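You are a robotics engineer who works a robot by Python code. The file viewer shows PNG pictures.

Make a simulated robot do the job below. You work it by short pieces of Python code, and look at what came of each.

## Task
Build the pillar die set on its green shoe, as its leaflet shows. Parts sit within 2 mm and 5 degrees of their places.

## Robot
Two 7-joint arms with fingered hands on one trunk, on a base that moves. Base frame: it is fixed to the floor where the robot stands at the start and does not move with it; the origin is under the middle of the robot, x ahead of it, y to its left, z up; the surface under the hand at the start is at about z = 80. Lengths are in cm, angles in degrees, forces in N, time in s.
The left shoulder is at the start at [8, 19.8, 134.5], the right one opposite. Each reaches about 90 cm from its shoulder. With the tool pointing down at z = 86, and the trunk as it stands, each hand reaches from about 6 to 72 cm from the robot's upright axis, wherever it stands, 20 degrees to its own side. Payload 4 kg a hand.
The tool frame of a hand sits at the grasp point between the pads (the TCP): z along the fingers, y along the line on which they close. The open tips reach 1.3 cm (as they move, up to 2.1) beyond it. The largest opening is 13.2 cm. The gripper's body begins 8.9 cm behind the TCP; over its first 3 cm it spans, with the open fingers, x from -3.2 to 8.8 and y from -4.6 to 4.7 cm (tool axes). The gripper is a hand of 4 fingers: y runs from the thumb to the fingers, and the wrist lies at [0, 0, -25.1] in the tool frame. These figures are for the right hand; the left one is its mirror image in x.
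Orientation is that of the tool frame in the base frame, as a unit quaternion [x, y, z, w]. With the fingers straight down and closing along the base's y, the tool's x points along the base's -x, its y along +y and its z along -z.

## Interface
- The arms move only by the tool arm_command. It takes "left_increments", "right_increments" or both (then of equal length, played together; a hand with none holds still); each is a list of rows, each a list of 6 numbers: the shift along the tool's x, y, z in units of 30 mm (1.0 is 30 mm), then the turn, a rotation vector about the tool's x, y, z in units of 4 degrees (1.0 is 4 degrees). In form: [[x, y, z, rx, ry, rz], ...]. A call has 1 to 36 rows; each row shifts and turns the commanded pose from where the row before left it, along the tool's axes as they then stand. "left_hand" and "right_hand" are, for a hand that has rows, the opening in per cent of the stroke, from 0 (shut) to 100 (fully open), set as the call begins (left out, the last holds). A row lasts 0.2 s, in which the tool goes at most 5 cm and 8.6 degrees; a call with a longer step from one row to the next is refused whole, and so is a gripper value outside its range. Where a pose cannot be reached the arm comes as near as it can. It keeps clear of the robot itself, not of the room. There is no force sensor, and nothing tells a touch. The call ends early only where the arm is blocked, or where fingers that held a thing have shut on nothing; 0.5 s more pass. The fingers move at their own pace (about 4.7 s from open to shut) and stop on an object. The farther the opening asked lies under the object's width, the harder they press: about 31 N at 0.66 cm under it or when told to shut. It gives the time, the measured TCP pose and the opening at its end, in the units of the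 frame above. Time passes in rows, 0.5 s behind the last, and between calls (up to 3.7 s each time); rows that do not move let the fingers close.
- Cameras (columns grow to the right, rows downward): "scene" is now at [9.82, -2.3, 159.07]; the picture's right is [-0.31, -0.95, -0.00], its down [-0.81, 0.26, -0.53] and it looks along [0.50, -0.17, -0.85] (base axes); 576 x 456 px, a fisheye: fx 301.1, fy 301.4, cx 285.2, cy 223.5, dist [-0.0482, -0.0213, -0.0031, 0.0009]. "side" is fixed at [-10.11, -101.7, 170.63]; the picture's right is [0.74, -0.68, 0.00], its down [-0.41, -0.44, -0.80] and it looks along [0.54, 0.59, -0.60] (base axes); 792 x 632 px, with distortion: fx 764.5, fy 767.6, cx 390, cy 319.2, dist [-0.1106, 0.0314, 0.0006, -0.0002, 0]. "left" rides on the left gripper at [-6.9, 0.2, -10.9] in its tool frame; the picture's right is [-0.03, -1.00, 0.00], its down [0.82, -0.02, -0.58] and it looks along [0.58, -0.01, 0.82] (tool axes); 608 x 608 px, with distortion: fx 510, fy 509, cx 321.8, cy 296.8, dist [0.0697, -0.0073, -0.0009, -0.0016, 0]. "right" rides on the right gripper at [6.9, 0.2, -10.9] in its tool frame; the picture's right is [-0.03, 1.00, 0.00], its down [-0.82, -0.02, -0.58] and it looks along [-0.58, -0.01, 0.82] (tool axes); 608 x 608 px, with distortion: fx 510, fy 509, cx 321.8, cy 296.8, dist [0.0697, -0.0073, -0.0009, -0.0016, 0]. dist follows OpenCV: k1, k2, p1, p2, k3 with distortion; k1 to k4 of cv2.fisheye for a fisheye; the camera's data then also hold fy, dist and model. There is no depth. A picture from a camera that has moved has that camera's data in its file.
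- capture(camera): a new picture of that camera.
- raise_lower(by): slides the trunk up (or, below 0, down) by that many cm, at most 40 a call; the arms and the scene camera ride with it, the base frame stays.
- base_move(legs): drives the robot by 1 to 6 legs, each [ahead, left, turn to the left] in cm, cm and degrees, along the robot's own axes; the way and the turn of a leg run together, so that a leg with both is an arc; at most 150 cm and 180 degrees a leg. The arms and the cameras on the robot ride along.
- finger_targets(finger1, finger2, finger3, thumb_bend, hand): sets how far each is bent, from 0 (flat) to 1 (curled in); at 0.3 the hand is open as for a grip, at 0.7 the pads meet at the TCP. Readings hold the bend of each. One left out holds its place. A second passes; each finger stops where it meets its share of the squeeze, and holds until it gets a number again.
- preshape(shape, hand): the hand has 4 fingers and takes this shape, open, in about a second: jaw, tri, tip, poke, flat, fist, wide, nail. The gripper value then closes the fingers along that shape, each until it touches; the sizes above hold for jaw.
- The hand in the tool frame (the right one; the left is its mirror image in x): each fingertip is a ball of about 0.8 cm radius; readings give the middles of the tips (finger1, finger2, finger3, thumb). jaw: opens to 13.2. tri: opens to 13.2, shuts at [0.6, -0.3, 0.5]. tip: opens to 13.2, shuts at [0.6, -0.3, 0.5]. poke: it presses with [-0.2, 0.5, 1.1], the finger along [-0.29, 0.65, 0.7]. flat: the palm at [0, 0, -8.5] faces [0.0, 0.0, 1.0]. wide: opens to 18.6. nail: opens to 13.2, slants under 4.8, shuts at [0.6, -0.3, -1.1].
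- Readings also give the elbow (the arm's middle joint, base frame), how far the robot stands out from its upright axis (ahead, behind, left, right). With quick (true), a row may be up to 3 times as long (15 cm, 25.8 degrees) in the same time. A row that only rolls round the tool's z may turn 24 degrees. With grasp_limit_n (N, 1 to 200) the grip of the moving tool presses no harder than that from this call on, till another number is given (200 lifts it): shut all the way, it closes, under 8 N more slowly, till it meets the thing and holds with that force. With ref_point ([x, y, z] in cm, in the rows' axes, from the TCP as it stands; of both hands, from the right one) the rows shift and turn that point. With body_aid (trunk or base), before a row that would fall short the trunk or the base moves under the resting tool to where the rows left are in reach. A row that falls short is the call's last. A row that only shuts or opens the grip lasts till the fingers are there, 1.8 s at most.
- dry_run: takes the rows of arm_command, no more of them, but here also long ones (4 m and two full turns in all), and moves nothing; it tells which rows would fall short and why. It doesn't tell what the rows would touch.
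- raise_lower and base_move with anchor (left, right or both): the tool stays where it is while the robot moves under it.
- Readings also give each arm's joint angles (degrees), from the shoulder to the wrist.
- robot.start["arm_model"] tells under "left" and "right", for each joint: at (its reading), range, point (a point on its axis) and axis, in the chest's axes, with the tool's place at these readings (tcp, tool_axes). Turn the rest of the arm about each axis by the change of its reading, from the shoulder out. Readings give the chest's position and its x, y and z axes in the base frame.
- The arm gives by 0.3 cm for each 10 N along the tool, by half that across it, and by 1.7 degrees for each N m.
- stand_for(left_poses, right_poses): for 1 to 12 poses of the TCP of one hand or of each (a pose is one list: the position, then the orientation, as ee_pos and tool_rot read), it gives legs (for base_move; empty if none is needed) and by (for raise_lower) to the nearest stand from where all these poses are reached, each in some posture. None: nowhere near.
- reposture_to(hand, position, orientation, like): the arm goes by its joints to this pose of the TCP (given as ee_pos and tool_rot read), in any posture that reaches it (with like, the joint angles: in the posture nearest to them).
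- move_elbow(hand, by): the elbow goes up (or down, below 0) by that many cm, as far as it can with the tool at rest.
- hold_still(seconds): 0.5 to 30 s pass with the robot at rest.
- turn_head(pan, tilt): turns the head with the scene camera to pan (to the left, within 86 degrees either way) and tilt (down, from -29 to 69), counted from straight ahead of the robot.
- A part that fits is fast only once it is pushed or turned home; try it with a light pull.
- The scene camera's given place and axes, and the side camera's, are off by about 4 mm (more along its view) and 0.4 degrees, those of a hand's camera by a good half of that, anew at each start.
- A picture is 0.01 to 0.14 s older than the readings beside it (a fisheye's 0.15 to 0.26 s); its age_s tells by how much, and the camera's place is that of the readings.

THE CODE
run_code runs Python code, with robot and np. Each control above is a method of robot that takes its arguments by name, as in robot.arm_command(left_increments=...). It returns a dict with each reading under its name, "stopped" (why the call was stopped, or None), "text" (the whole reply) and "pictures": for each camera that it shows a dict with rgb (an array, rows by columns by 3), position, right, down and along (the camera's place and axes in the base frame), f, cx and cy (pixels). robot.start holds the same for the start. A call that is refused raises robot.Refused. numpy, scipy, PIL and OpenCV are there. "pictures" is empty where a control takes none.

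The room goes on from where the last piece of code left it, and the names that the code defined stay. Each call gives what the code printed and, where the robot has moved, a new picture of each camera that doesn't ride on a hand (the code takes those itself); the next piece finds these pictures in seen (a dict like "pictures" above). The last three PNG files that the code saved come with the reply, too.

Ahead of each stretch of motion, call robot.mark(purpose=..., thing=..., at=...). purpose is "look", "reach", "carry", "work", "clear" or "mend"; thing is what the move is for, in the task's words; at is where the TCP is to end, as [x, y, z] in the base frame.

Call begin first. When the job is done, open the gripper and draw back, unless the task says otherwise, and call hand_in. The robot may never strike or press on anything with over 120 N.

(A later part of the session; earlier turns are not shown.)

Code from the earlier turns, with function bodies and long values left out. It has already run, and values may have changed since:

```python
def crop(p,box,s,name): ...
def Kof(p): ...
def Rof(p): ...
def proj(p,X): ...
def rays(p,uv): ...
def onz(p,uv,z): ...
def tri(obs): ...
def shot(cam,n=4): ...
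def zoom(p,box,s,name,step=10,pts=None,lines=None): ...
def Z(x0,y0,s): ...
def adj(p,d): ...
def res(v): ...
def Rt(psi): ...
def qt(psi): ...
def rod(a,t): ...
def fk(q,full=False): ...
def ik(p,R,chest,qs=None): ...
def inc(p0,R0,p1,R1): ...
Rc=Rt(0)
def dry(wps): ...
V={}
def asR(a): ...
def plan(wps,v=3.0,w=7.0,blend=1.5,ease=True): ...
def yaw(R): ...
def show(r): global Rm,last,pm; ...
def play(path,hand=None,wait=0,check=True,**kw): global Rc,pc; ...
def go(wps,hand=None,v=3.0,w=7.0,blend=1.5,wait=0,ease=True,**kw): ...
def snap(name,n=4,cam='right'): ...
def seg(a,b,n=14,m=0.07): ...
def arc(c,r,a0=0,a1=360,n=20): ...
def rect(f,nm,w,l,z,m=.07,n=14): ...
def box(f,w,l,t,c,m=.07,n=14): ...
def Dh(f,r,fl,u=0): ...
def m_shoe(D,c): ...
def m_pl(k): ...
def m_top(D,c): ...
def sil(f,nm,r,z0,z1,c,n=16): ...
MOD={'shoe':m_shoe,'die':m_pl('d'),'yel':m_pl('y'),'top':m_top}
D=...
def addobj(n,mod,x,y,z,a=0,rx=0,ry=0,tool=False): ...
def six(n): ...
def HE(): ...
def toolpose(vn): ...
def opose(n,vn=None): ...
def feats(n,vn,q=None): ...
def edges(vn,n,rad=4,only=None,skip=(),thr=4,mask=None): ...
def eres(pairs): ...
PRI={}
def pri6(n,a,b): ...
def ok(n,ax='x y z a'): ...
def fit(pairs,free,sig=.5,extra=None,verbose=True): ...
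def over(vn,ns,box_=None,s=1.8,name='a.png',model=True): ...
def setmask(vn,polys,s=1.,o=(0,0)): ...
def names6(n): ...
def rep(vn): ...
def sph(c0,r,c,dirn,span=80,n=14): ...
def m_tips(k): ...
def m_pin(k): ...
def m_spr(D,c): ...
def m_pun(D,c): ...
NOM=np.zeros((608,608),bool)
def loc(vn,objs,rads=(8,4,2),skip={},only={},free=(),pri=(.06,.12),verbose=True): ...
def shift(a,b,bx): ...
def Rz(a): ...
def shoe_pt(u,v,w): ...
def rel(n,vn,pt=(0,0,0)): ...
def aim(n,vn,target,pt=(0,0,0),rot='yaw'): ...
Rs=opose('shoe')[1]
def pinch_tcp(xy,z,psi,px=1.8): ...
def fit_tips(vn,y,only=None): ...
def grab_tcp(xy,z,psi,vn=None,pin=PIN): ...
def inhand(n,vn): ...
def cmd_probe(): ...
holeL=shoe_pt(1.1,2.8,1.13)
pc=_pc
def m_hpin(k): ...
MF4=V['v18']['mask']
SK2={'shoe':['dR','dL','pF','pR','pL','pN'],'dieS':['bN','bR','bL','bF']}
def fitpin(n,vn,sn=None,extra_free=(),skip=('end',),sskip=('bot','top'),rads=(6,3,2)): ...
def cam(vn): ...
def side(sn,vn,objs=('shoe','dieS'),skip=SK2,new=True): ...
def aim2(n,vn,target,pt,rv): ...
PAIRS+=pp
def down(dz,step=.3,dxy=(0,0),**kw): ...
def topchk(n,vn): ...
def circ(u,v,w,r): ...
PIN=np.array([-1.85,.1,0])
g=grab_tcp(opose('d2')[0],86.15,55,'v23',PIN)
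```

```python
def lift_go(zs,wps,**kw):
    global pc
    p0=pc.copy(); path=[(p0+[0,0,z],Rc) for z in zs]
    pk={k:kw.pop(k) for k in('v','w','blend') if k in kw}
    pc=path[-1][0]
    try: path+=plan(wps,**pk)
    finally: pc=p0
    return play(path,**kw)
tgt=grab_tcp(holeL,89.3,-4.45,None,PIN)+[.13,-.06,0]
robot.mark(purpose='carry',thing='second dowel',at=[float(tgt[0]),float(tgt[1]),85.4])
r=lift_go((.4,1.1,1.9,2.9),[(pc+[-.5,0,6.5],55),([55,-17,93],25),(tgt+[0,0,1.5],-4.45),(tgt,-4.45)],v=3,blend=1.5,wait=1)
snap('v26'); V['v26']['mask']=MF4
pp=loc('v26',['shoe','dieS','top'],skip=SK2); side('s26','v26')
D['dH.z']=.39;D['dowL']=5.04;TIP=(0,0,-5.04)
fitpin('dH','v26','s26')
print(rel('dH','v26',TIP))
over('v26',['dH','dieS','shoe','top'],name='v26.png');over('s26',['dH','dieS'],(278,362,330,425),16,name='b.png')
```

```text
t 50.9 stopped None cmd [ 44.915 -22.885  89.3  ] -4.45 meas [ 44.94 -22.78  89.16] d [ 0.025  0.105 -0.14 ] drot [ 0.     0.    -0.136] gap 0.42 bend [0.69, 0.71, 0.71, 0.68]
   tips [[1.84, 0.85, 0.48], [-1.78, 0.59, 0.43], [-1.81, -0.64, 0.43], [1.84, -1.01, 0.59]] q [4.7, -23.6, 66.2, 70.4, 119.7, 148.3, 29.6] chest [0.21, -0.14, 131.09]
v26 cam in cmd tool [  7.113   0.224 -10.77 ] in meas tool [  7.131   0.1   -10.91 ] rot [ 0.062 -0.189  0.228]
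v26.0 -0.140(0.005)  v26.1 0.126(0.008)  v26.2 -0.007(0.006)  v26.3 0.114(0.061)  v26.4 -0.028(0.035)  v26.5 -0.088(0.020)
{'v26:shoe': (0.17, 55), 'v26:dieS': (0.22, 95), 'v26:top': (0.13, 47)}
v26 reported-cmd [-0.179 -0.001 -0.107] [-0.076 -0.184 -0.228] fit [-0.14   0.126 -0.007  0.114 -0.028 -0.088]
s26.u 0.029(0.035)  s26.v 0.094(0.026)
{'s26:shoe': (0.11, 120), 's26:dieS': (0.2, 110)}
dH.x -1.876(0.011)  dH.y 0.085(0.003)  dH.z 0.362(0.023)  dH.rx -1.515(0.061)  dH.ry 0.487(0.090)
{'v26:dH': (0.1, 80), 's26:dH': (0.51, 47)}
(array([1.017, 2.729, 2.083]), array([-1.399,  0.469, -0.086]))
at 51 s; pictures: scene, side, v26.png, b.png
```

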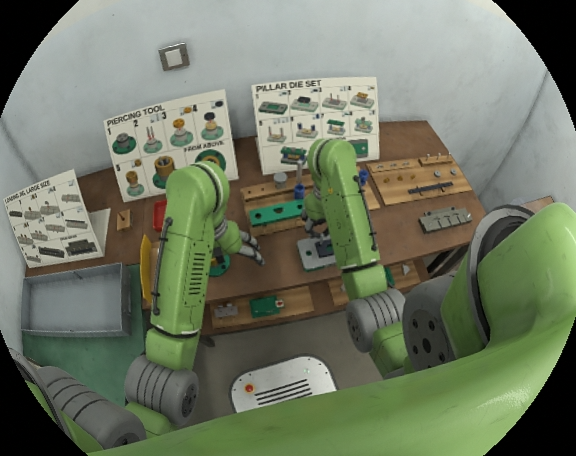

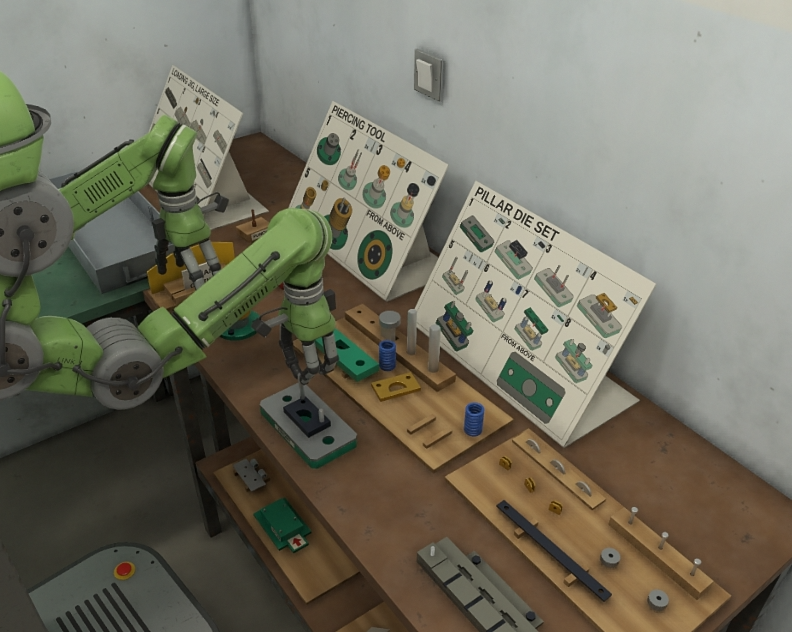

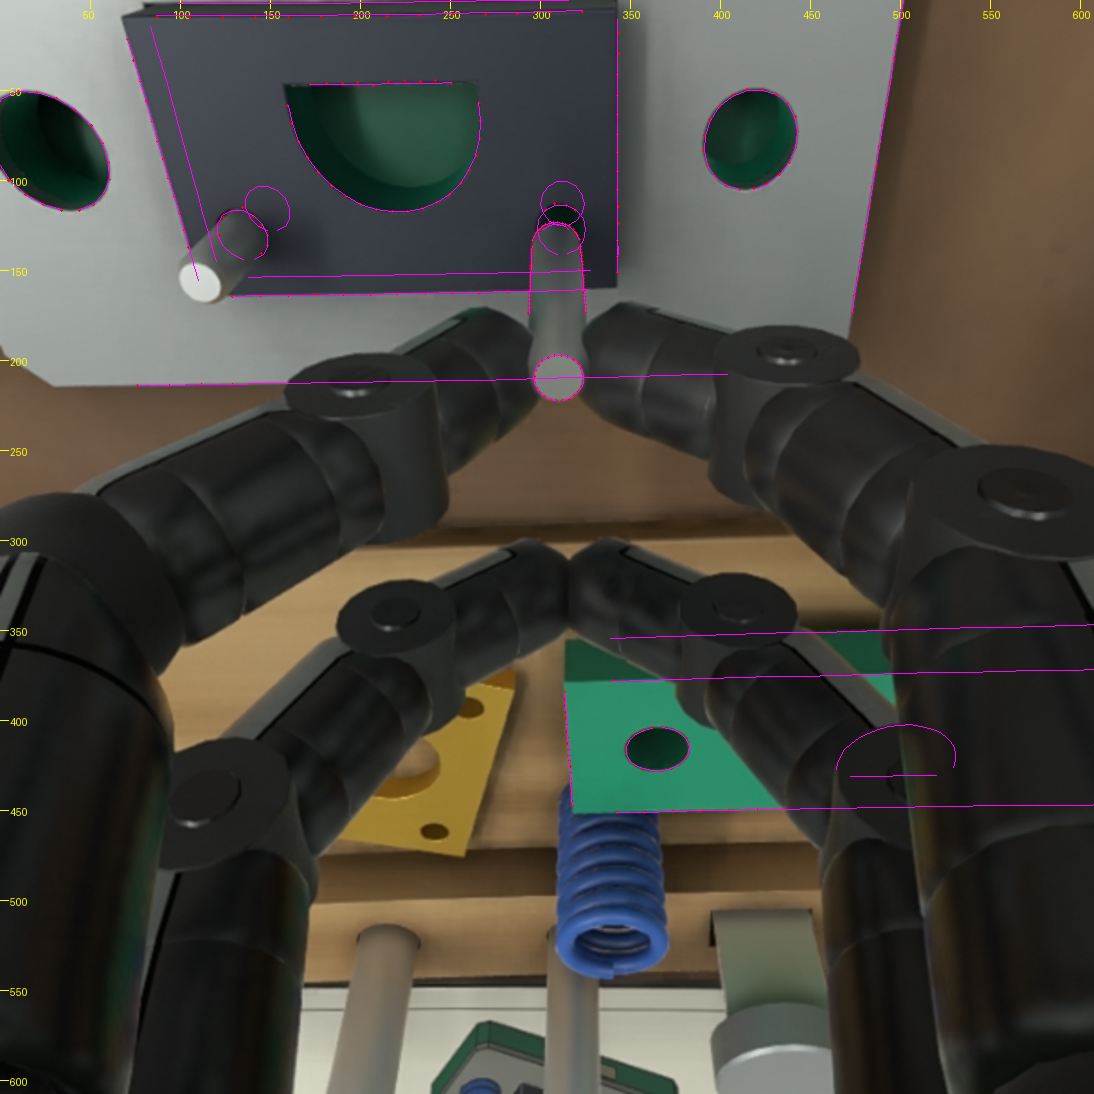

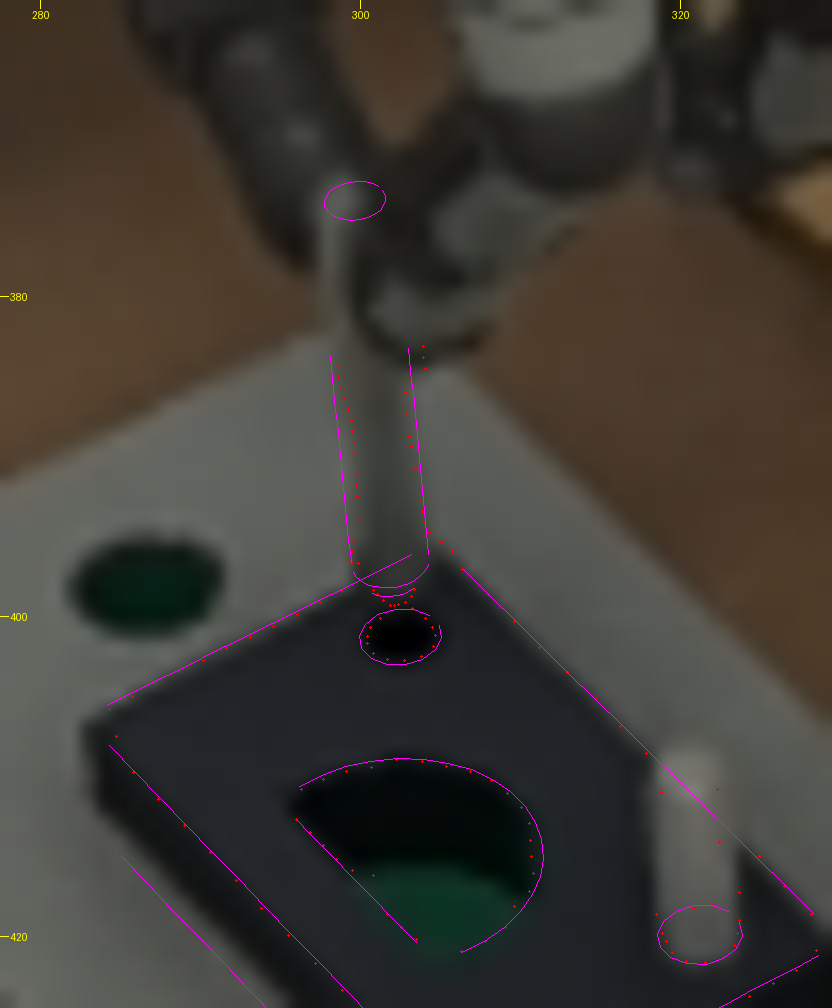

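```python
p1,R1=aim2('dH','v26',(1.1-.02,2.8,1.13+.2),TIP,[1.3,-.55,0])
r=go([(p1,R1)],v=.4)
snap('v27'); V['v27']['mask']=MF4
pp=loc('v27',['shoe','dieS','top'],skip=SK2); fitpin('dH','v27')
print(rel('dH','v27',TIP))
over('v27',['dH','dieS'],(260,90,370,240),6,name='v27.png')
```

```text
t 51.9 stopped None cmd [ 44.938 -22.926  88.56 ] -4.46 meas [ 45.   -22.81  88.44] d [ 0.062  0.116 -0.12 ] drot [-0.053  0.159 -0.134] gap 0.42 bend [0.69, 0.71, 0.71, 0.68]
   tips [[1.84, 0.85, 0.48], [-1.78, 0.59, 0.43], [-1.81, -0.64, 0.43], [1.84, -1.01, 0.59]] q [5.6, -23.0, 64.0, 71.6, 122.2, 146.8, 30.4] chest [0.21, -0.15, 131.09]
v27 cam in cmd tool [  6.935   0.243 -10.772] in meas tool [  7.015   0.096 -10.877] rot [0.186 0.137 0.095]
v27.0 -0.162(0.004)  v27.1 0.143(0.007)  v27.2 0.007(0.005)  v27.3 -0.089(0.061)  v27.4 0.284(0.034)  v27.5 -0.085(0.020)
{'v27:shoe': (0.12, 50), 'v27:dieS': (0.25, 91), 'v27:top': (0.12, 48)}
v27 reported-cmd [-0.06   0.004 -0.144] [-0.174  0.153 -0.093] fit [-0.162  0.143  0.007 -0.089  0.284 -0.085]
dH.x -1.891(0.013)  dH.y 0.087(0.004)  dH.z 0.393(0.026)  dH.rx -1.571(0.061)  dH.ry 0.455(0.094)
{'v27:dH': (0.12, 80)}
(array([1.021, 2.793, 1.384]), array([-0.343,  0.283, -0.084]))
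at 52 s; pictures: scene, side, v27.png
```

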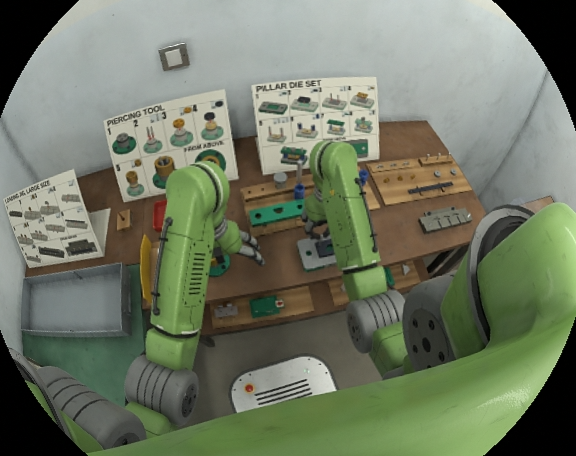

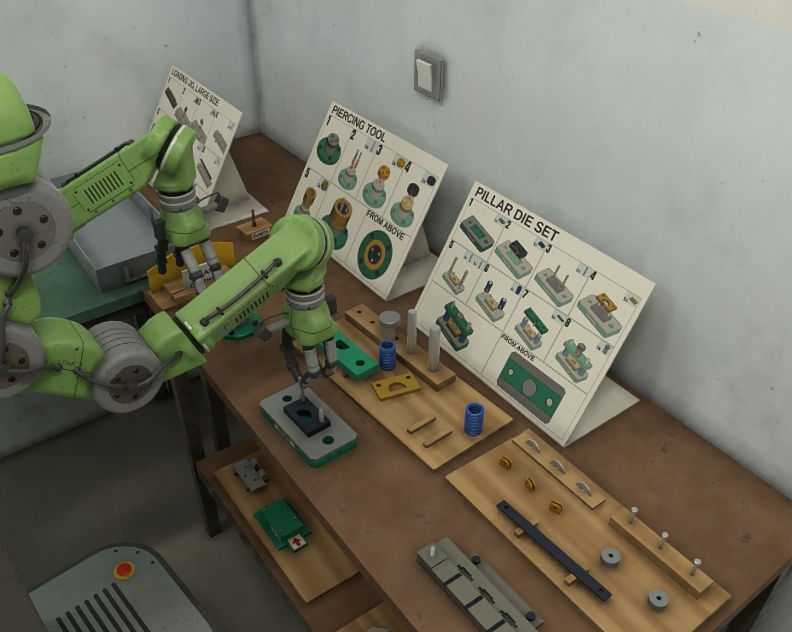

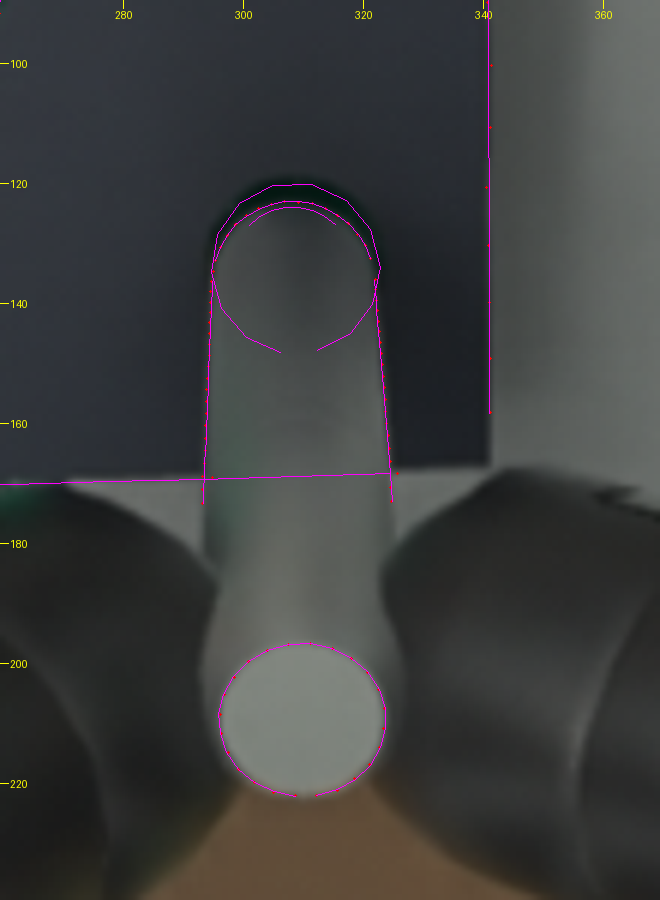

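```python
p0=pc+Rs@[.06,0,0]
r=play([(p0+[0,0,-z],Rc) for z in(.05,.2,.4,.7,1.0,1.3)])
snap('v28'); V['v28']['mask']=MF4
pp=loc('v28',['shoe','dieS','top'],skip=SK2,pri=(.3,.5),rads=(12,6,3,2)); PRI.pop('dH.z'); topchk('dH','v28')
```

```text
t 53.4 stopped None cmd [ 44.998 -22.931  87.26 ] -4.46 meas [ 44.99 -22.79  87.2 ] d [-0.008  0.141 -0.06 ] drot [-0.167  0.163 -0.135] gap 0.42 bend [0.69, 0.71, 0.71, 0.68]
   tips [[1.84, 0.85, 0.48], [-1.78, 0.59, 0.43], [-1.81, -0.64, 0.43], [1.84, -1.01, 0.59]] q [5.5, -21.8, 60.6, 72.5, 124.3, 144.0, 32.5] chest [0.21, -0.15, 131.09]
v28 cam in cmd tool [  6.87    0.324 -10.81 ] in meas tool [  6.879   0.134 -10.855] rot [0.201 0.128 0.127]
v28.0 -0.149(0.003)  v28.1 0.117(0.006)  v28.2 0.037(0.005)  v28.3 -0.184(0.064)  v28.4 0.246(0.031)  v28.5 -0.116(0.020)
{'v28:shoe': (0.16, 48), 'v28:dieS': (0.17, 85), 'v28:top': (0.18, 51)}
v28 reported-cmd [ 0.011  0.072 -0.103] [-0.19   0.146 -0.126] fit [-0.149  0.117  0.037 -0.184  0.246 -0.116]
dH.y 0.085(0.004)  dH.z 0.388(0.009)
{'v28:dH': (0.24, 24)}
top [1.121 2.798 5.147]
at 53 s; pictures: scene, side, v28.png
```

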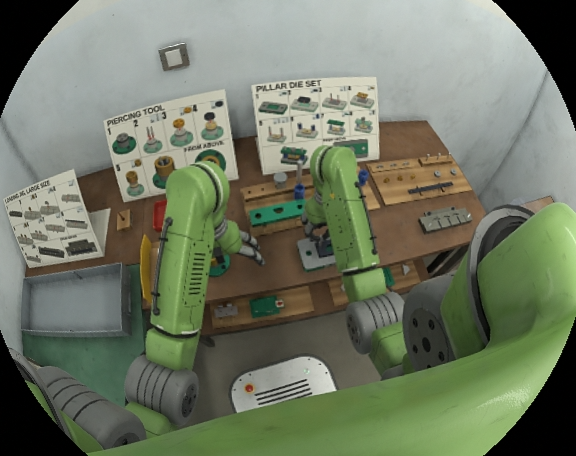

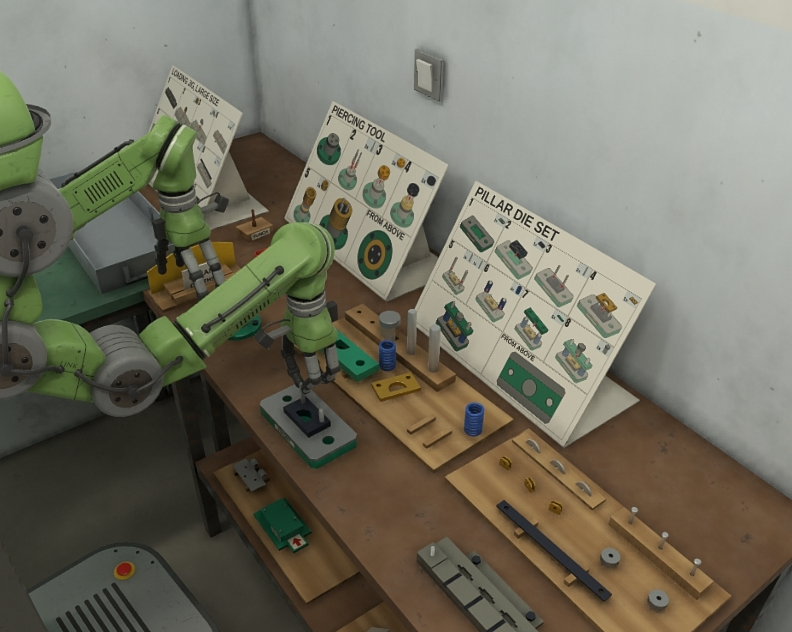

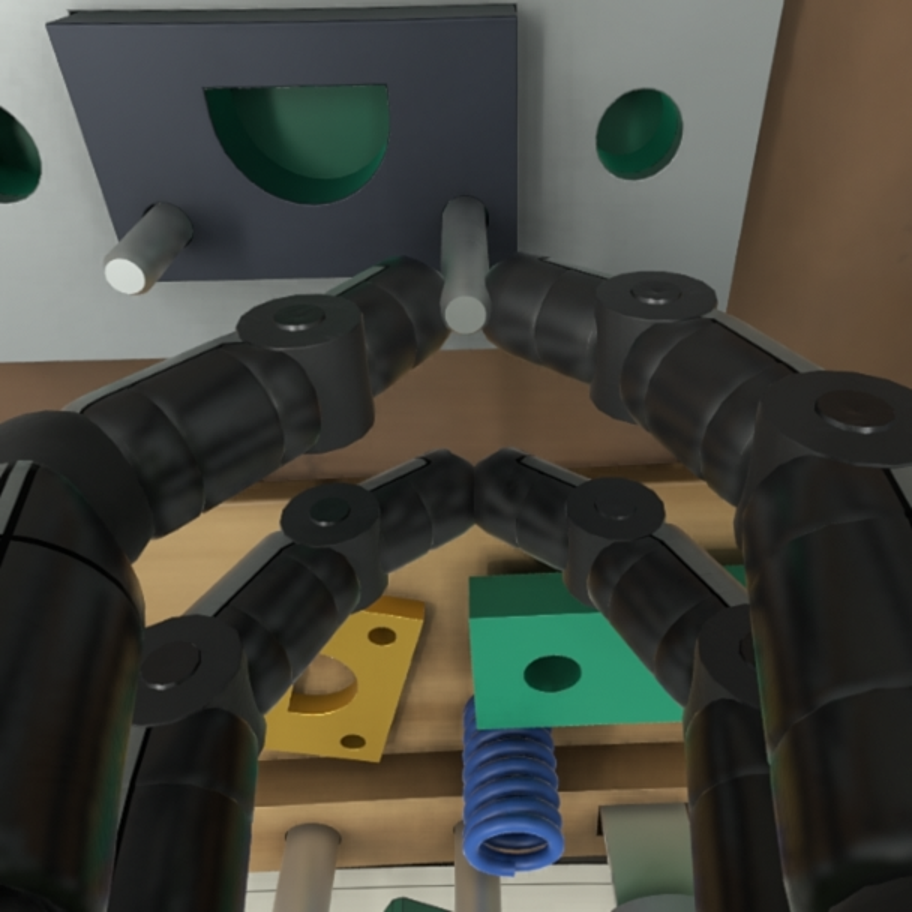

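```python
robot.mark(purpose='work',thing='second dowel',at=[float(pc[0]),float(pc[1]),85.2])
r=down(5.147-3.28+.27,.3)
snap('v29'); V['v29']['mask']=MF4
pp=loc('v29',['shoe','dieS','top'],skip=SK2,pri=(.3,.5),rads=(12,6,3,2)); topchk('dH','v29')
```

```text
t 55.5 stopped None cmd [ 44.998 -22.931  85.123] -4.46 meas [ 45.04 -22.94  85.29] d [ 0.042 -0.009  0.167] drot [-0.167  0.163 -0.135] gap 0.41 bend [0.7, 0.71, 0.71, 0.68]
   tips [[1.84, 0.85, 0.48], [-1.78, 0.59, 0.43], [-1.81, -0.64, 0.43], [1.87, -0.92, 0.38]] q [5.6, -20.3, 55.9, 73.6, 127.6, 139.7, 35.7] chest [0.17, -0.12, 131.1]
v29 cam in cmd tool [  6.9     0.203 -10.9  ] in meas tool [  6.972   0.154 -10.715] rot [0.231 0.006 0.221]
v29.0 -0.109(0.003)  v29.1 0.127(0.004)  v29.2 0.147(0.004)  v29.3 -0.234(0.063)  v29.4 0.239(0.026)  v29.5 -0.074(0.019)
{'v29:shoe': (0.14, 41), 'v29:dieS': (0.2, 81), 'v29:top': (0.14, 53)}
v29 reported-cmd [-0.007 -0.067 -0.001] [-0.227  0.029 -0.223] fit [-0.109  0.127  0.147 -0.234  0.239 -0.074]
dH.y 0.092(0.003)  dH.z 0.445(0.007)
{'v29:dH': (0.12, 24)}
top [1.16  2.816 3.176]
at 55 s; pictures: scene, side, v29.png
```

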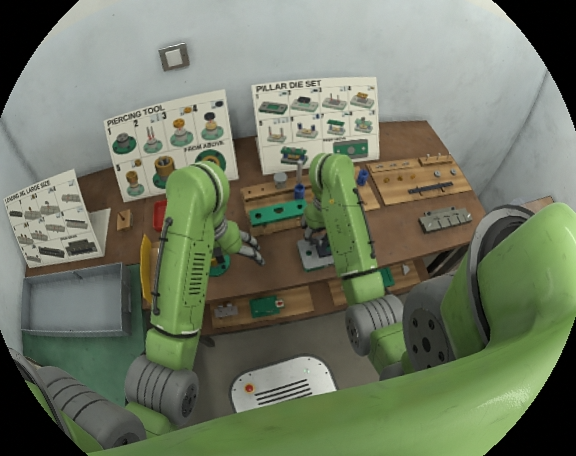

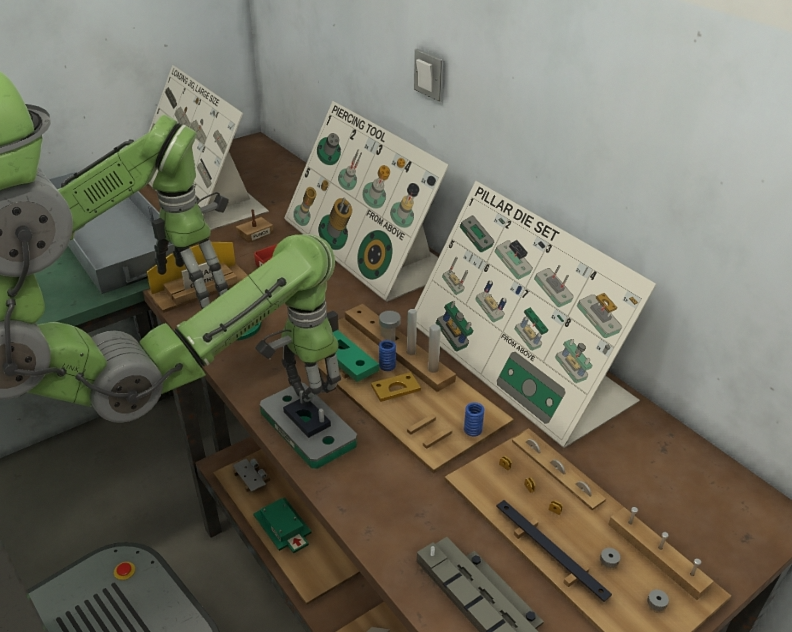

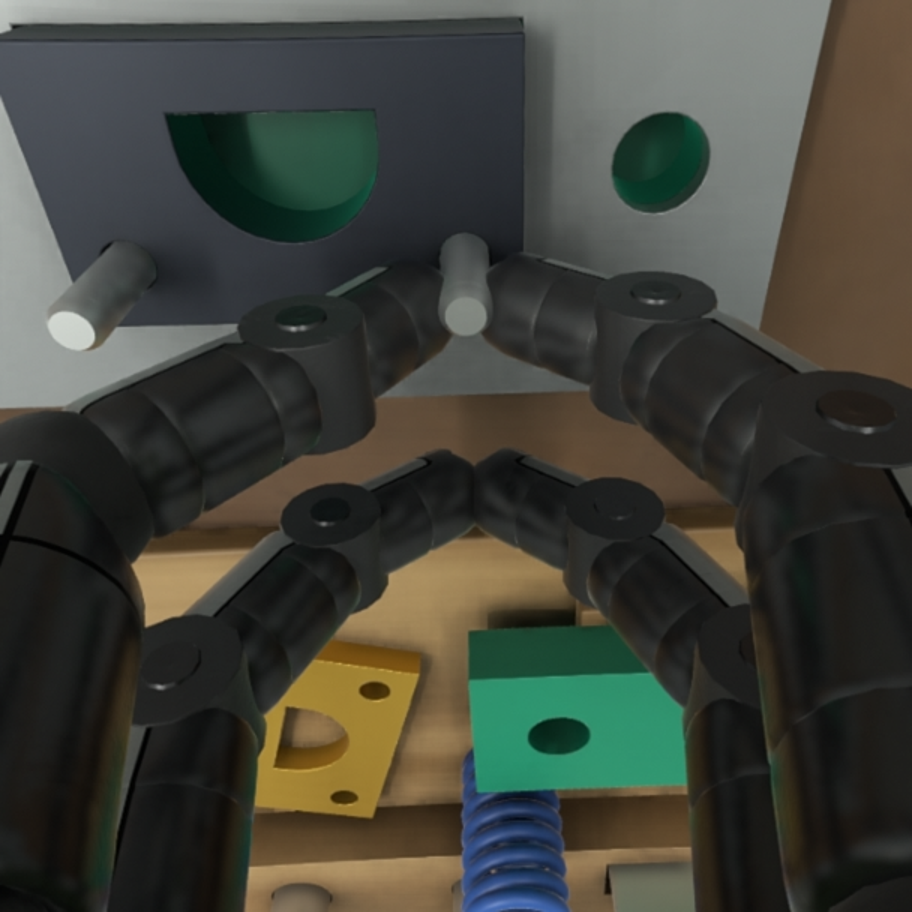

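```python
robot.mark(purpose='clear',thing='second dowel',at=[45,-22.9,89.5])
r=play([(pc+[0,0,.15],Rc)],hand=63,wait=1)
r=go([(pc+[0,0,4.3],-4.45)],v=2.2)
snap('v30'); V['v30']['mask']=V['v12']['mask']
pp=loc('v30',['shoe','dieS','top','yel'],skip=SK2); PAIRS+=pp
ty,Ry=opose('yel')
g=ty+Ry@[0,5.0-2.3-.08,0]; g[2]=84.2
robot.mark(purpose='reach',thing='yellow plate',at=[float(g[0]),float(g[1]),83.05])
r=go([([51,-26,90.5],45),(g+[0,0,3],69.5),(g,69.5)],v=2.4,w=7.5,blend=1.5)
snap('v31'); V['v31']['mask']=V['v12']['mask']
pp=loc('v31',['top','yel'])
over('v31',['top','yel'],name='v31.png')
D.update(dsr=.4,dsrt=.312,dsc=.25,dsv=1.9); MOD['ds']=m_pin('ds')
addobj('dR','ds',*shoe_pt(1.1,-2.8,3.25));addobj('dL','ds',*shoe_pt(1.1,2.8,3.25))
for rad in(4,2):
    prs=[(v,'dR') for v in('v26','v27','v28','v29','v30')]+[('v30','dL'),('v29','dL')]
    for a,b in prs: edges(a,b,rad,mask=NOM,only=['top'])
    fit(prs,ok('dR','x y z')+ok('dL','x y z'),verbose=rad==2)
print(rel('dR',None)[0],rel('dL',None)[0])
```

```text
t 56.4 stopped None cmd [ 44.998 -22.931  85.273] -4.46 meas [ 45.05 -22.95  85.19] d [ 0.052 -0.019 -0.083] drot [ 0.057  0.04  -0.135] gap 1.48 bend [0.67, 0.69, 0.69, 0.65]
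   tips [[1.83, 1.42, 0.48], [-1.83, 1.07, 0.38], [-1.82, -1.07, 0.37], [1.74, -1.43, 0.39]] q [5.6, -20.3, 55.8, 73.6, 127.7, 139.6, 35.7] chest [0.21, -0.15, 131.09]
t 57.7 stopped None cmd [ 44.998 -22.931  89.573] -4.45 meas [ 44.99 -23.02  89.51] d [-0.008 -0.089 -0.063] drot [ 0.335 -0.242 -0.021] gap 8.26 bend [0.45, 0.45, 0.45, 0.45]
   tips [[1.79, 4.85, 0.53], [-1.77, 4.86, 0.5], [-1.8, -4.92, 0.49], [1.75, -4.98, 0.57]] q [5.0, -23.3, 66.2, 70.6, 119.1, 149.3, 28.4] chest [0.21, -0.15, 131.09]
v30 cam in cmd tool [  7.002   0.038 -10.827] in meas tool [  6.96    0.192 -10.915] rot [-0.108 -0.21   0.176]
v30.0 -0.150(0.003)  v30.1 0.054(0.004)  v30.2 -0.064(0.006)  v30.3 0.295(0.030)  v30.4 -0.085(0.022)  v30.5 -0.051(0.012)
{'v30:shoe': (0.11, 67), 'v30:dieS': (0.2, 98), 'v30:top': (0.15, 92), 'v30:yel': (0.15, 128)}
v30 reported-cmd [-0.075 -0.158 -0.048] [ 0.091 -0.217 -0.176] fit [-0.15   0.054 -0.064  0.295 -0.085 -0.051]
t 60.7 stopped None cmd [ 56.02  -27.832  84.2  ] 69.5 meas [ 55.96 -27.92  84.02] d [-0.06  -0.088 -0.18 ] drot [ 0.16  -0.029 -0.117] gap 8.27 bend [0.45, 0.45, 0.45, 0.45]
   tips [[1.79, 4.85, 0.53], [-1.77, 4.86, 0.5], [-1.8, -4.92, 0.49], [1.75, -4.98, 0.57]] q [9.5, 5.7, 51.6, 41.1, 138.0, 121.9, -30.9] chest [0.34, -0.15, 131.17]
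v31 cam in cmd tool [  6.89    0.274 -10.88 ] in meas tool [  6.757   0.241 -11.079] rot [ 0.079 -0.094  0.163]
v31.0 0.060(0.004)  v31.1 0.046(0.004)  v31.2 -0.070(0.007)  v31.3 0.021(0.035)  v31.4 0.054(0.071)  v31.5 -0.164(0.023)
{'v31:top': (0.28, 138), 'v31:yel': (0.2, 112)}
v31 reported-cmd [-0.027  0.039 -0.008] [ 0.061 -0.107 -0.163] fit [ 0.06   0.046 -0.07   0.021  0.054 -0.164]
dR.x 42.614(0.014)  dR.y -28.284(0.019)  dR.z 85.689(0.041)  dL.x 43.026(0.021)  dL.y -22.579(0.005)  dL.z 85.673(0.045)
{'v26:dR': (0.11, 24), 'v27:dR': (0.12, 24), 'v28:dR': (0.31, 24), 'v29:dR': (1.61, 13), 'v30:dR': (0.19, 24), 'v30:dL': (0.73, 23), 'v29:dL': (0.17, 24)}
[ 1.209 -2.91   3.157] [1.178 2.809 3.141]
at 61 s; pictures: scene, side, v30.png, v31.png
```

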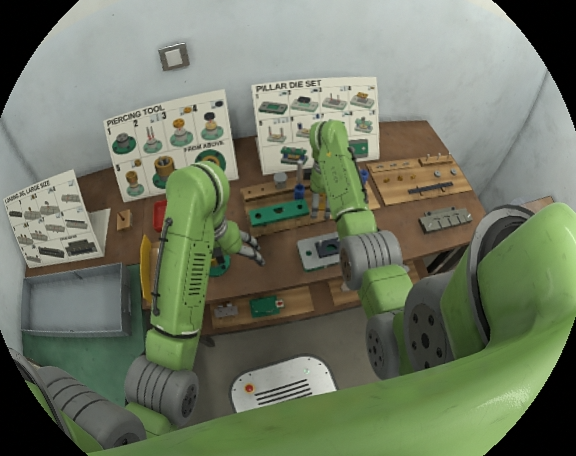

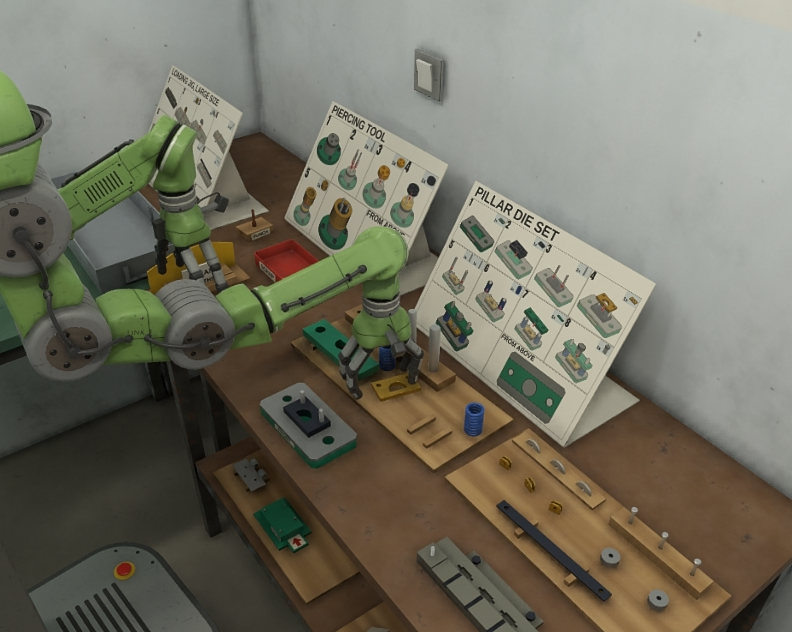

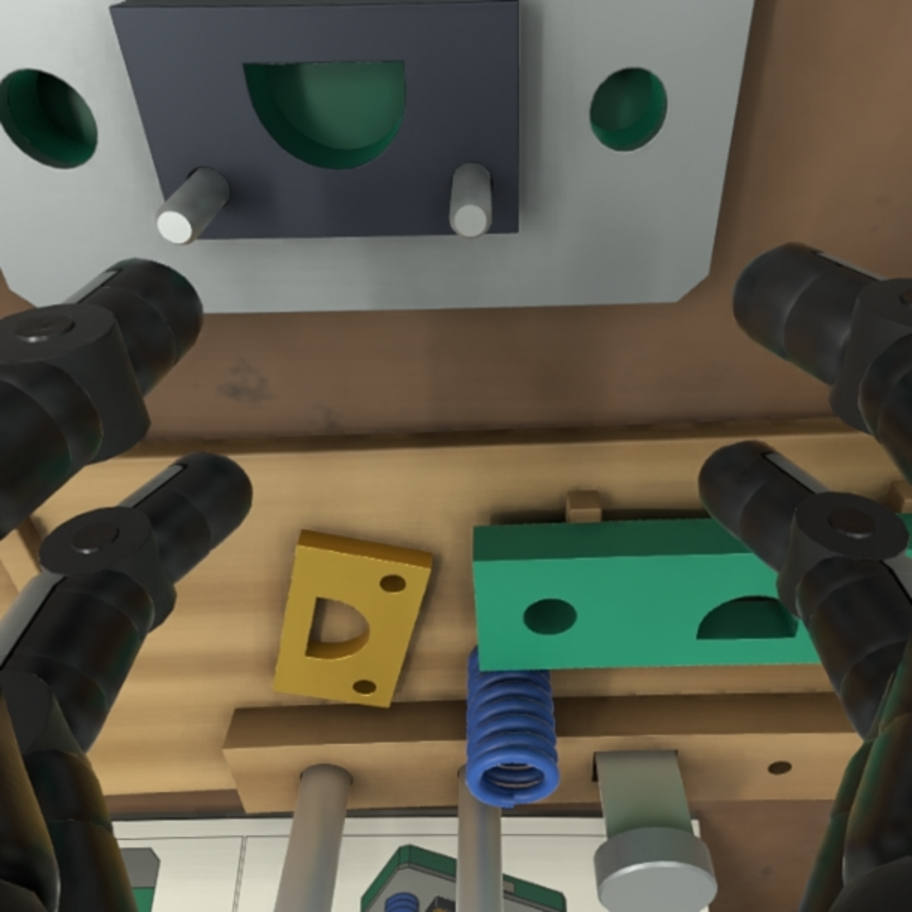

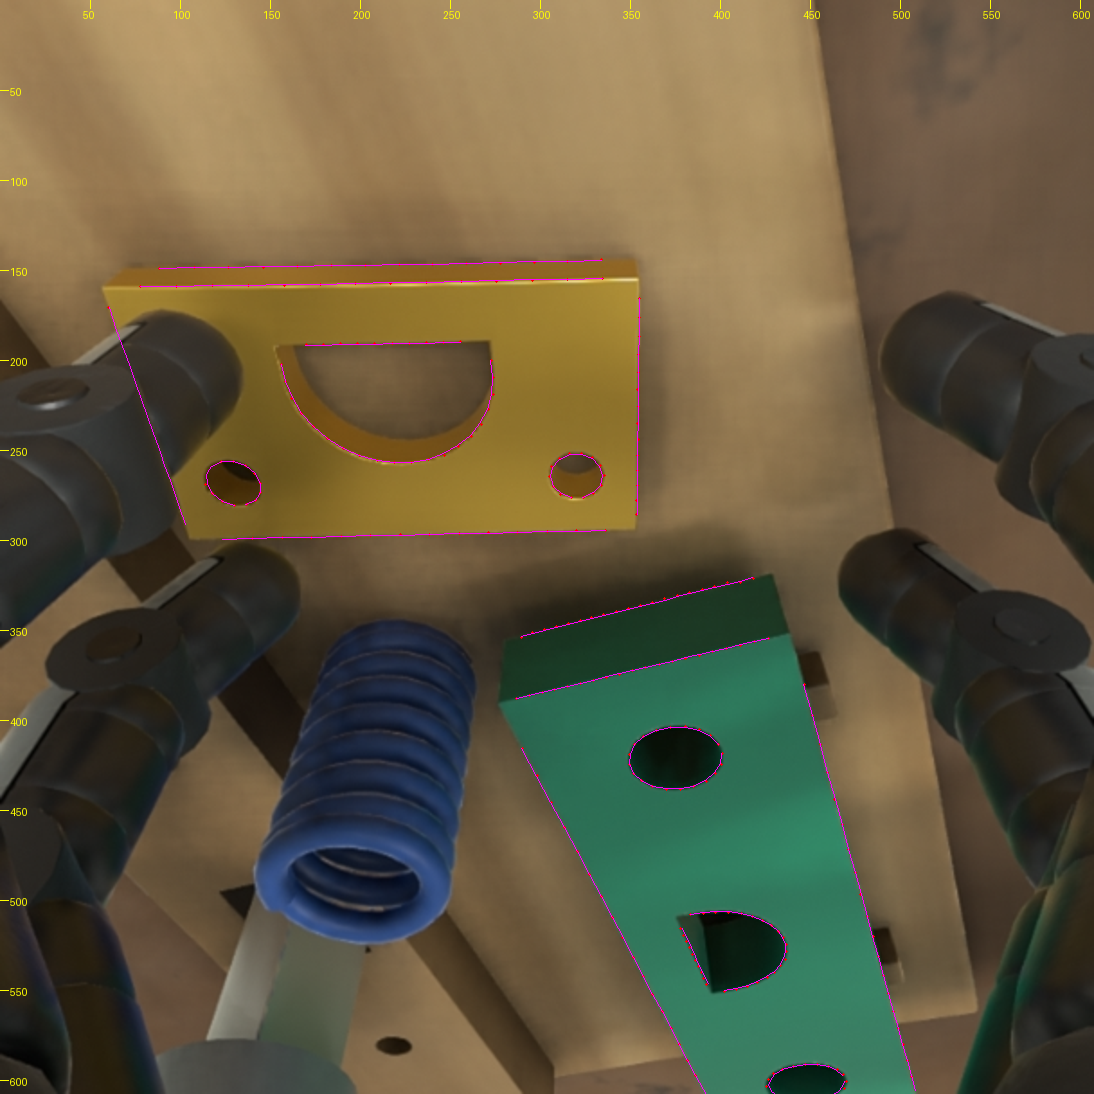

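```python
PAIRS+=pp
robot.mark(purpose='work',thing='yellow plate',at=[54.7,-29.6,83.05])
z=83.05; c0=ty[:2]; c1=np.array([56.6,-31.6]); offs=Rz(-69.5)@(pc-[c0[0],c0[1],0]); offs[0]-=.05
def dragpose(s,z):
    a=69.5+s*(47-69.5); c=c0+s*(c1-c0); p=Rz(a)@offs+[c[0],c[1],0]; p[2]=z; return p,Rt(a)
path=[dragpose(0,83.7),dragpose(0,83.3),dragpose(0,z)]+[dragpose(s,z) for s in(.05,.17,.33,.5,.67,.83,.95,1)]
r=play(path)
snap('v32'); V['v32']['mask']=V['v12']['mask']
```

```text
t 63.3 stopped None cmd [ 54.649 -29.851  83.05 ] 47.0 meas [ 54.65 -29.87  83.03] d [ 0.001 -0.019 -0.02 ] drot [ 0.091 -0.21   0.18 ] gap 8.28 bend [0.45, 0.45, 0.45, 0.45]
   tips [[1.79, 4.85, 0.53], [-1.77, 4.86, 0.5], [-1.78, -4.98, 0.48], [1.75, -4.98, 0.57]] q [12.3, 3.9, 49.1, 45.8, 138.1, 122.0, -11.5] chest [0.3, -0.1, 131.17]
v32 cam in cmd tool [  6.884   0.155 -10.87 ] in meas tool [  6.831   0.173 -10.915] rot [ 0.268 -0.355 -0.177]
at 63 s; pictures: scene, side, v32.png
```

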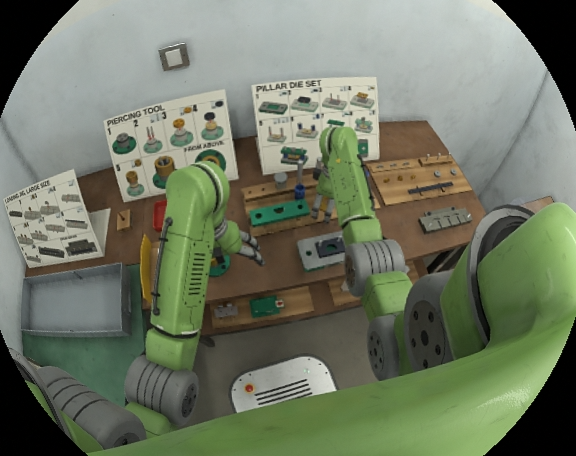

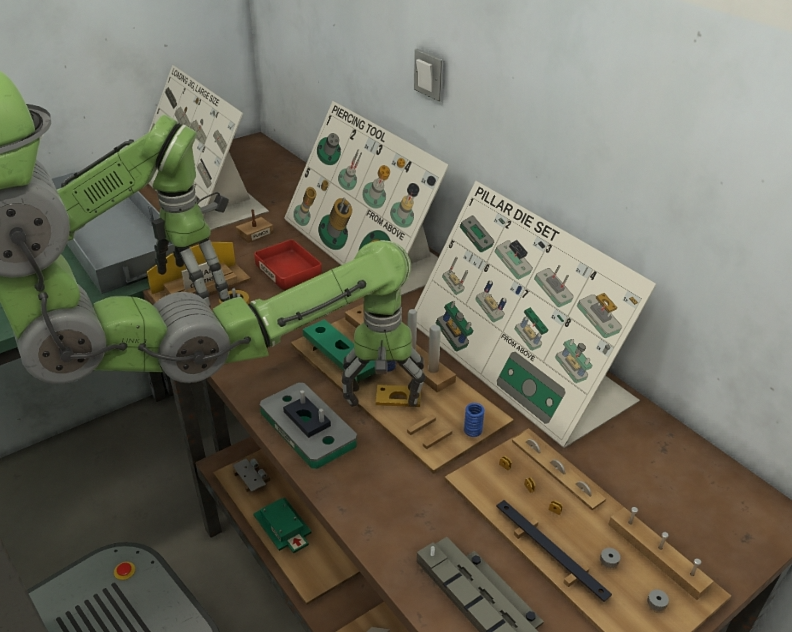

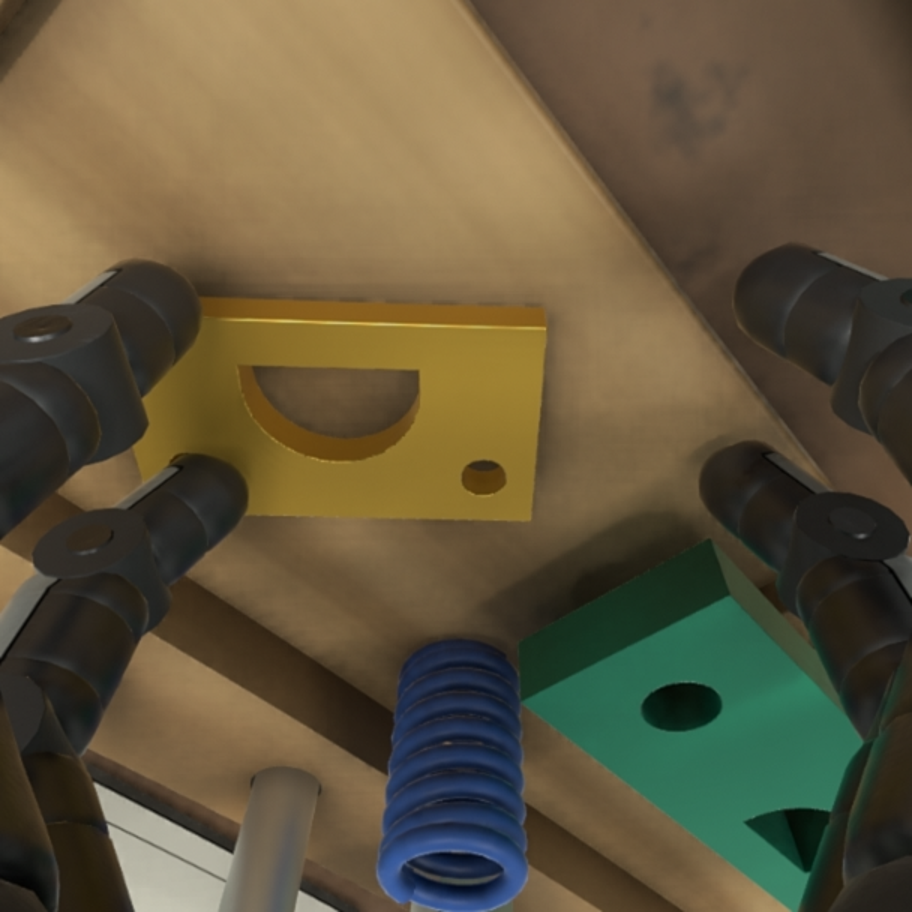

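```python
pp=loc('v32',['top','ps','sp2'],skip={'ps':['top']})
q=cam('v32'); cs=onz(q,np.array([[546,326],[531,520],[200,317]])/1.5-.17,82.11); print(cs)
e=cs[0]-cs[2]; a=np.degrees(np.arctan2(e[1],e[0]))-90; c=(cs[0]+cs[1])/2-Rz(a)@[0,3.8,0]
addobj('yel2','yel',*c,a)
for rad in(5,3,2): edges('v32','yel2',rad); fit([('v32','yel2')],ok('yel2','x y z a rx ry'),verbose=rad==2)
t2,R2=opose('yel2')
rk=onz(cam('v30'),np.array([[224,749],[850,737]])/1.5,83.17); print('rack front',rk)
for u in(-1.8,1.8):
    for v in(-5.55,5.55):
        p=t2+R2@[u,v,0]; print(u,v,p,'to rack',np.interp(p[1],rk[:,1],rk[:,0])-p[0])
over('v32',['top','yel2','ps','sp2'])
```

```text
v32.0 0.116(0.010)  v32.1 0.101(0.010)  v32.2 0.066(0.012)  v32.3 0.014(0.047)  v32.4 -0.247(0.067)  v32.5 0.256(0.058)
{'v32:top': (0.38, 100), 'v32:ps': (0.19, 8), 'v32:sp2': (0.5, 73)}
v32 reported-cmd [0.111 0.011 0.014] [ 0.077 -0.438  0.177] fit [ 0.116  0.101  0.066  0.014 -0.247  0.256]
[[ 53.073 -29.514  82.11 ]
 [ 56.196 -26.429  82.11 ]
 [ 57.162 -33.665  82.11 ]]
yel2.x 57.302(0.008)  yel2.y -30.668(0.008)  yel2.z 82.097(0.016)  yel2.a 44.181(0.162)  yel2.rx -0.063(0.217)  yel2.ry -0.140(0.261)
{'v32:yel2': (0.16, 92)}
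rack front [[ 63.082 -34.142  83.17 ]
 [ 64.821 -10.929  83.17 ]]
-1.8 -5.55 [ 59.879 -35.902  82.109] to rack 3.202875995366888
-1.8 5.55 [ 52.144 -27.942  82.081] to rack 11.403060862086093
1.8 -5.55 [ 62.461 -33.393  82.112] to rack 0.6772163564502875
1.8 5.55 [ 54.725 -25.433  82.085] to rack 9.009267641111109
at 63 s; pictures: a.png
```

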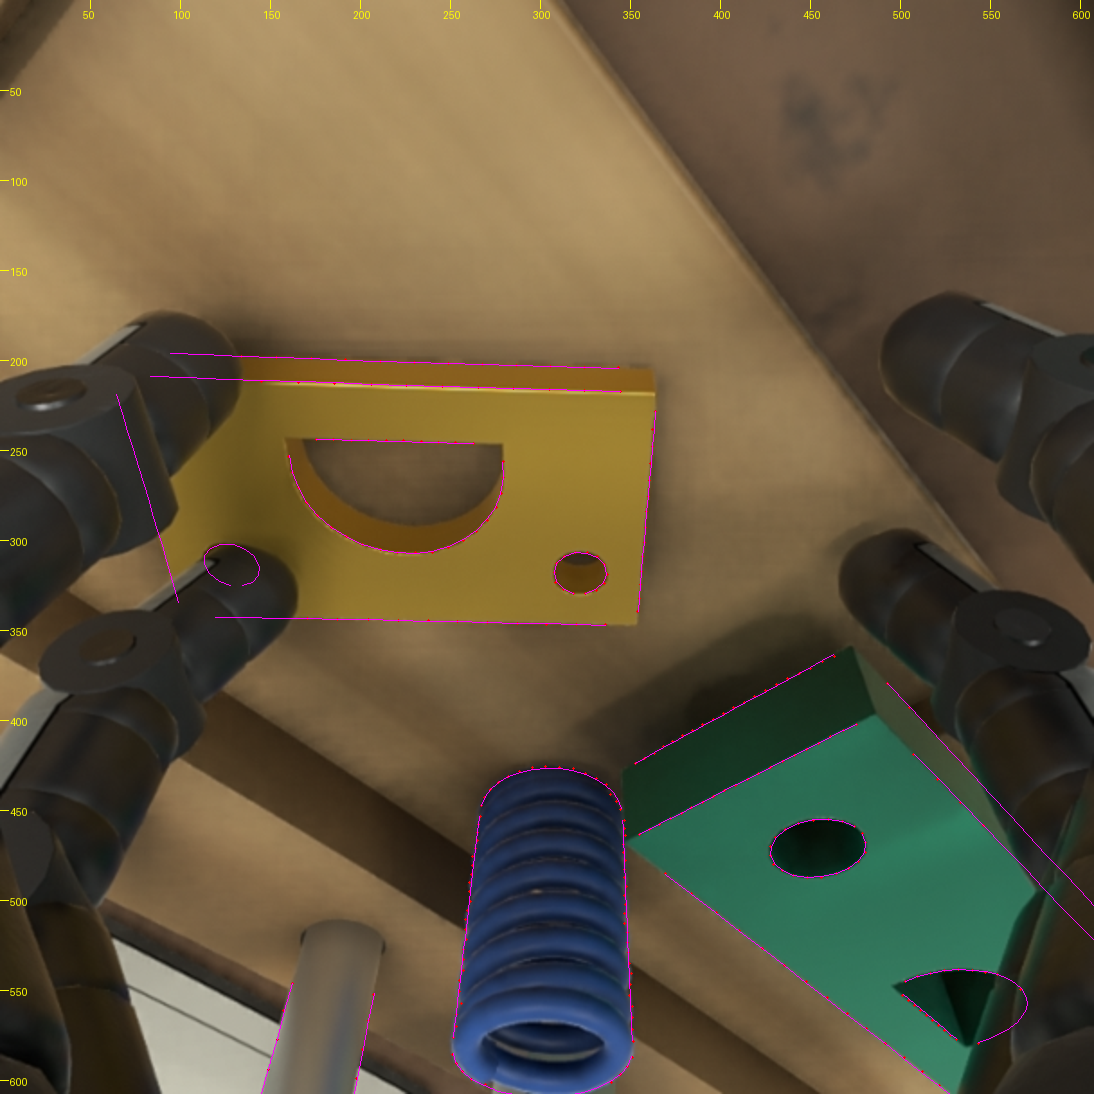

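```python
p0=pc+[0,0,-.14]; d=np.array([-.6,-.9,0])
r=play([(p0,Rc)]+[(p0+d*s,Rc) for s in(.15,.5,.85,1)])
snap('v33'); V['v33']['mask']=V['v12']['mask']
pp=loc('v33',['top','ps','sp2'],skip={'ps':['top']},pri=(.2,.4))
D['yel2.x']-=.6;D['yel2.y']-=.9
for rad in(14,8,5,3,2): edges('v33','yel2',rad,skip=['bN'] if rad>3 else ()); fit([('v33','yel2')],ok('yel2','x y a'),sig=max(.5,rad/4),verbose=rad==2)
t2,R2=opose('yel2')
for u in(-1.8,1.8):
    for v in(-5.55,5.55):
        p=t2+R2@[u,v,0]; print(u,v,p,'to rack',np.interp(p[1],rk[:,1],rk[:,0])-p[0])
over('v33',['top','yel2','ps','sp2'],name='v33.png')
```

```text
t 64.6 stopped None cmd [ 54.049 -30.751  82.91 ] 47.0 meas [ 54.17 -30.74  83.16] d [0.121 0.011 0.25 ] drot [ 0.018 -0.617  0.285] gap 8.33 bend [0.45, 0.45, 0.45, 0.45]
   tips [[1.79, 4.85, 0.53], [-1.77, 4.86, 0.5], [-1.78, -4.98, 0.48], [1.75, -4.98, 0.57]] q [13.4, 2.6, 49.9, 46.6, 138.0, 122.1, -12.7] chest [0.17, 0.06, 131.2]
v33 cam in cmd tool [  6.883   0.198 -10.94 ] in meas tool [  6.891   0.231 -10.744] rot [ 0.515 -0.449 -0.285]
v33.0 0.243(0.012)  v33.1 0.228(0.013)  v33.2 0.177(0.014)  v33.3 -0.039(0.058)  v33.4 -0.604(0.092)  v33.5 0.408(0.079)
{'v33:top': (0.25, 102), 'v33:ps': (0.41, 6), 'v33:sp2': (0.56, 66)}
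v33 reported-cmd [0.119 0.031 0.097] [-0.023 -0.683  0.285] fit [ 0.243  0.228  0.177 -0.039 -0.604  0.408]
yel2.x 56.868(0.003)  yel2.y -31.216(0.003)  yel2.a 39.994(0.079)
{'v33:yel2': (0.15, 93)}
-1.8 -5.55 [ 59.056 -36.625  82.108] to rack 4.026224522789221
-1.8 5.55 [ 51.922 -28.121  82.081] to rack 11.611045761763364
1.8 -5.55 [ 61.814 -34.311  82.112] to rack 1.2682155452251465
1.8 5.55 [ 54.68  -25.808  82.085] to rack 9.026309070303654
at 65 s; pictures: scene, side, v33.png
```

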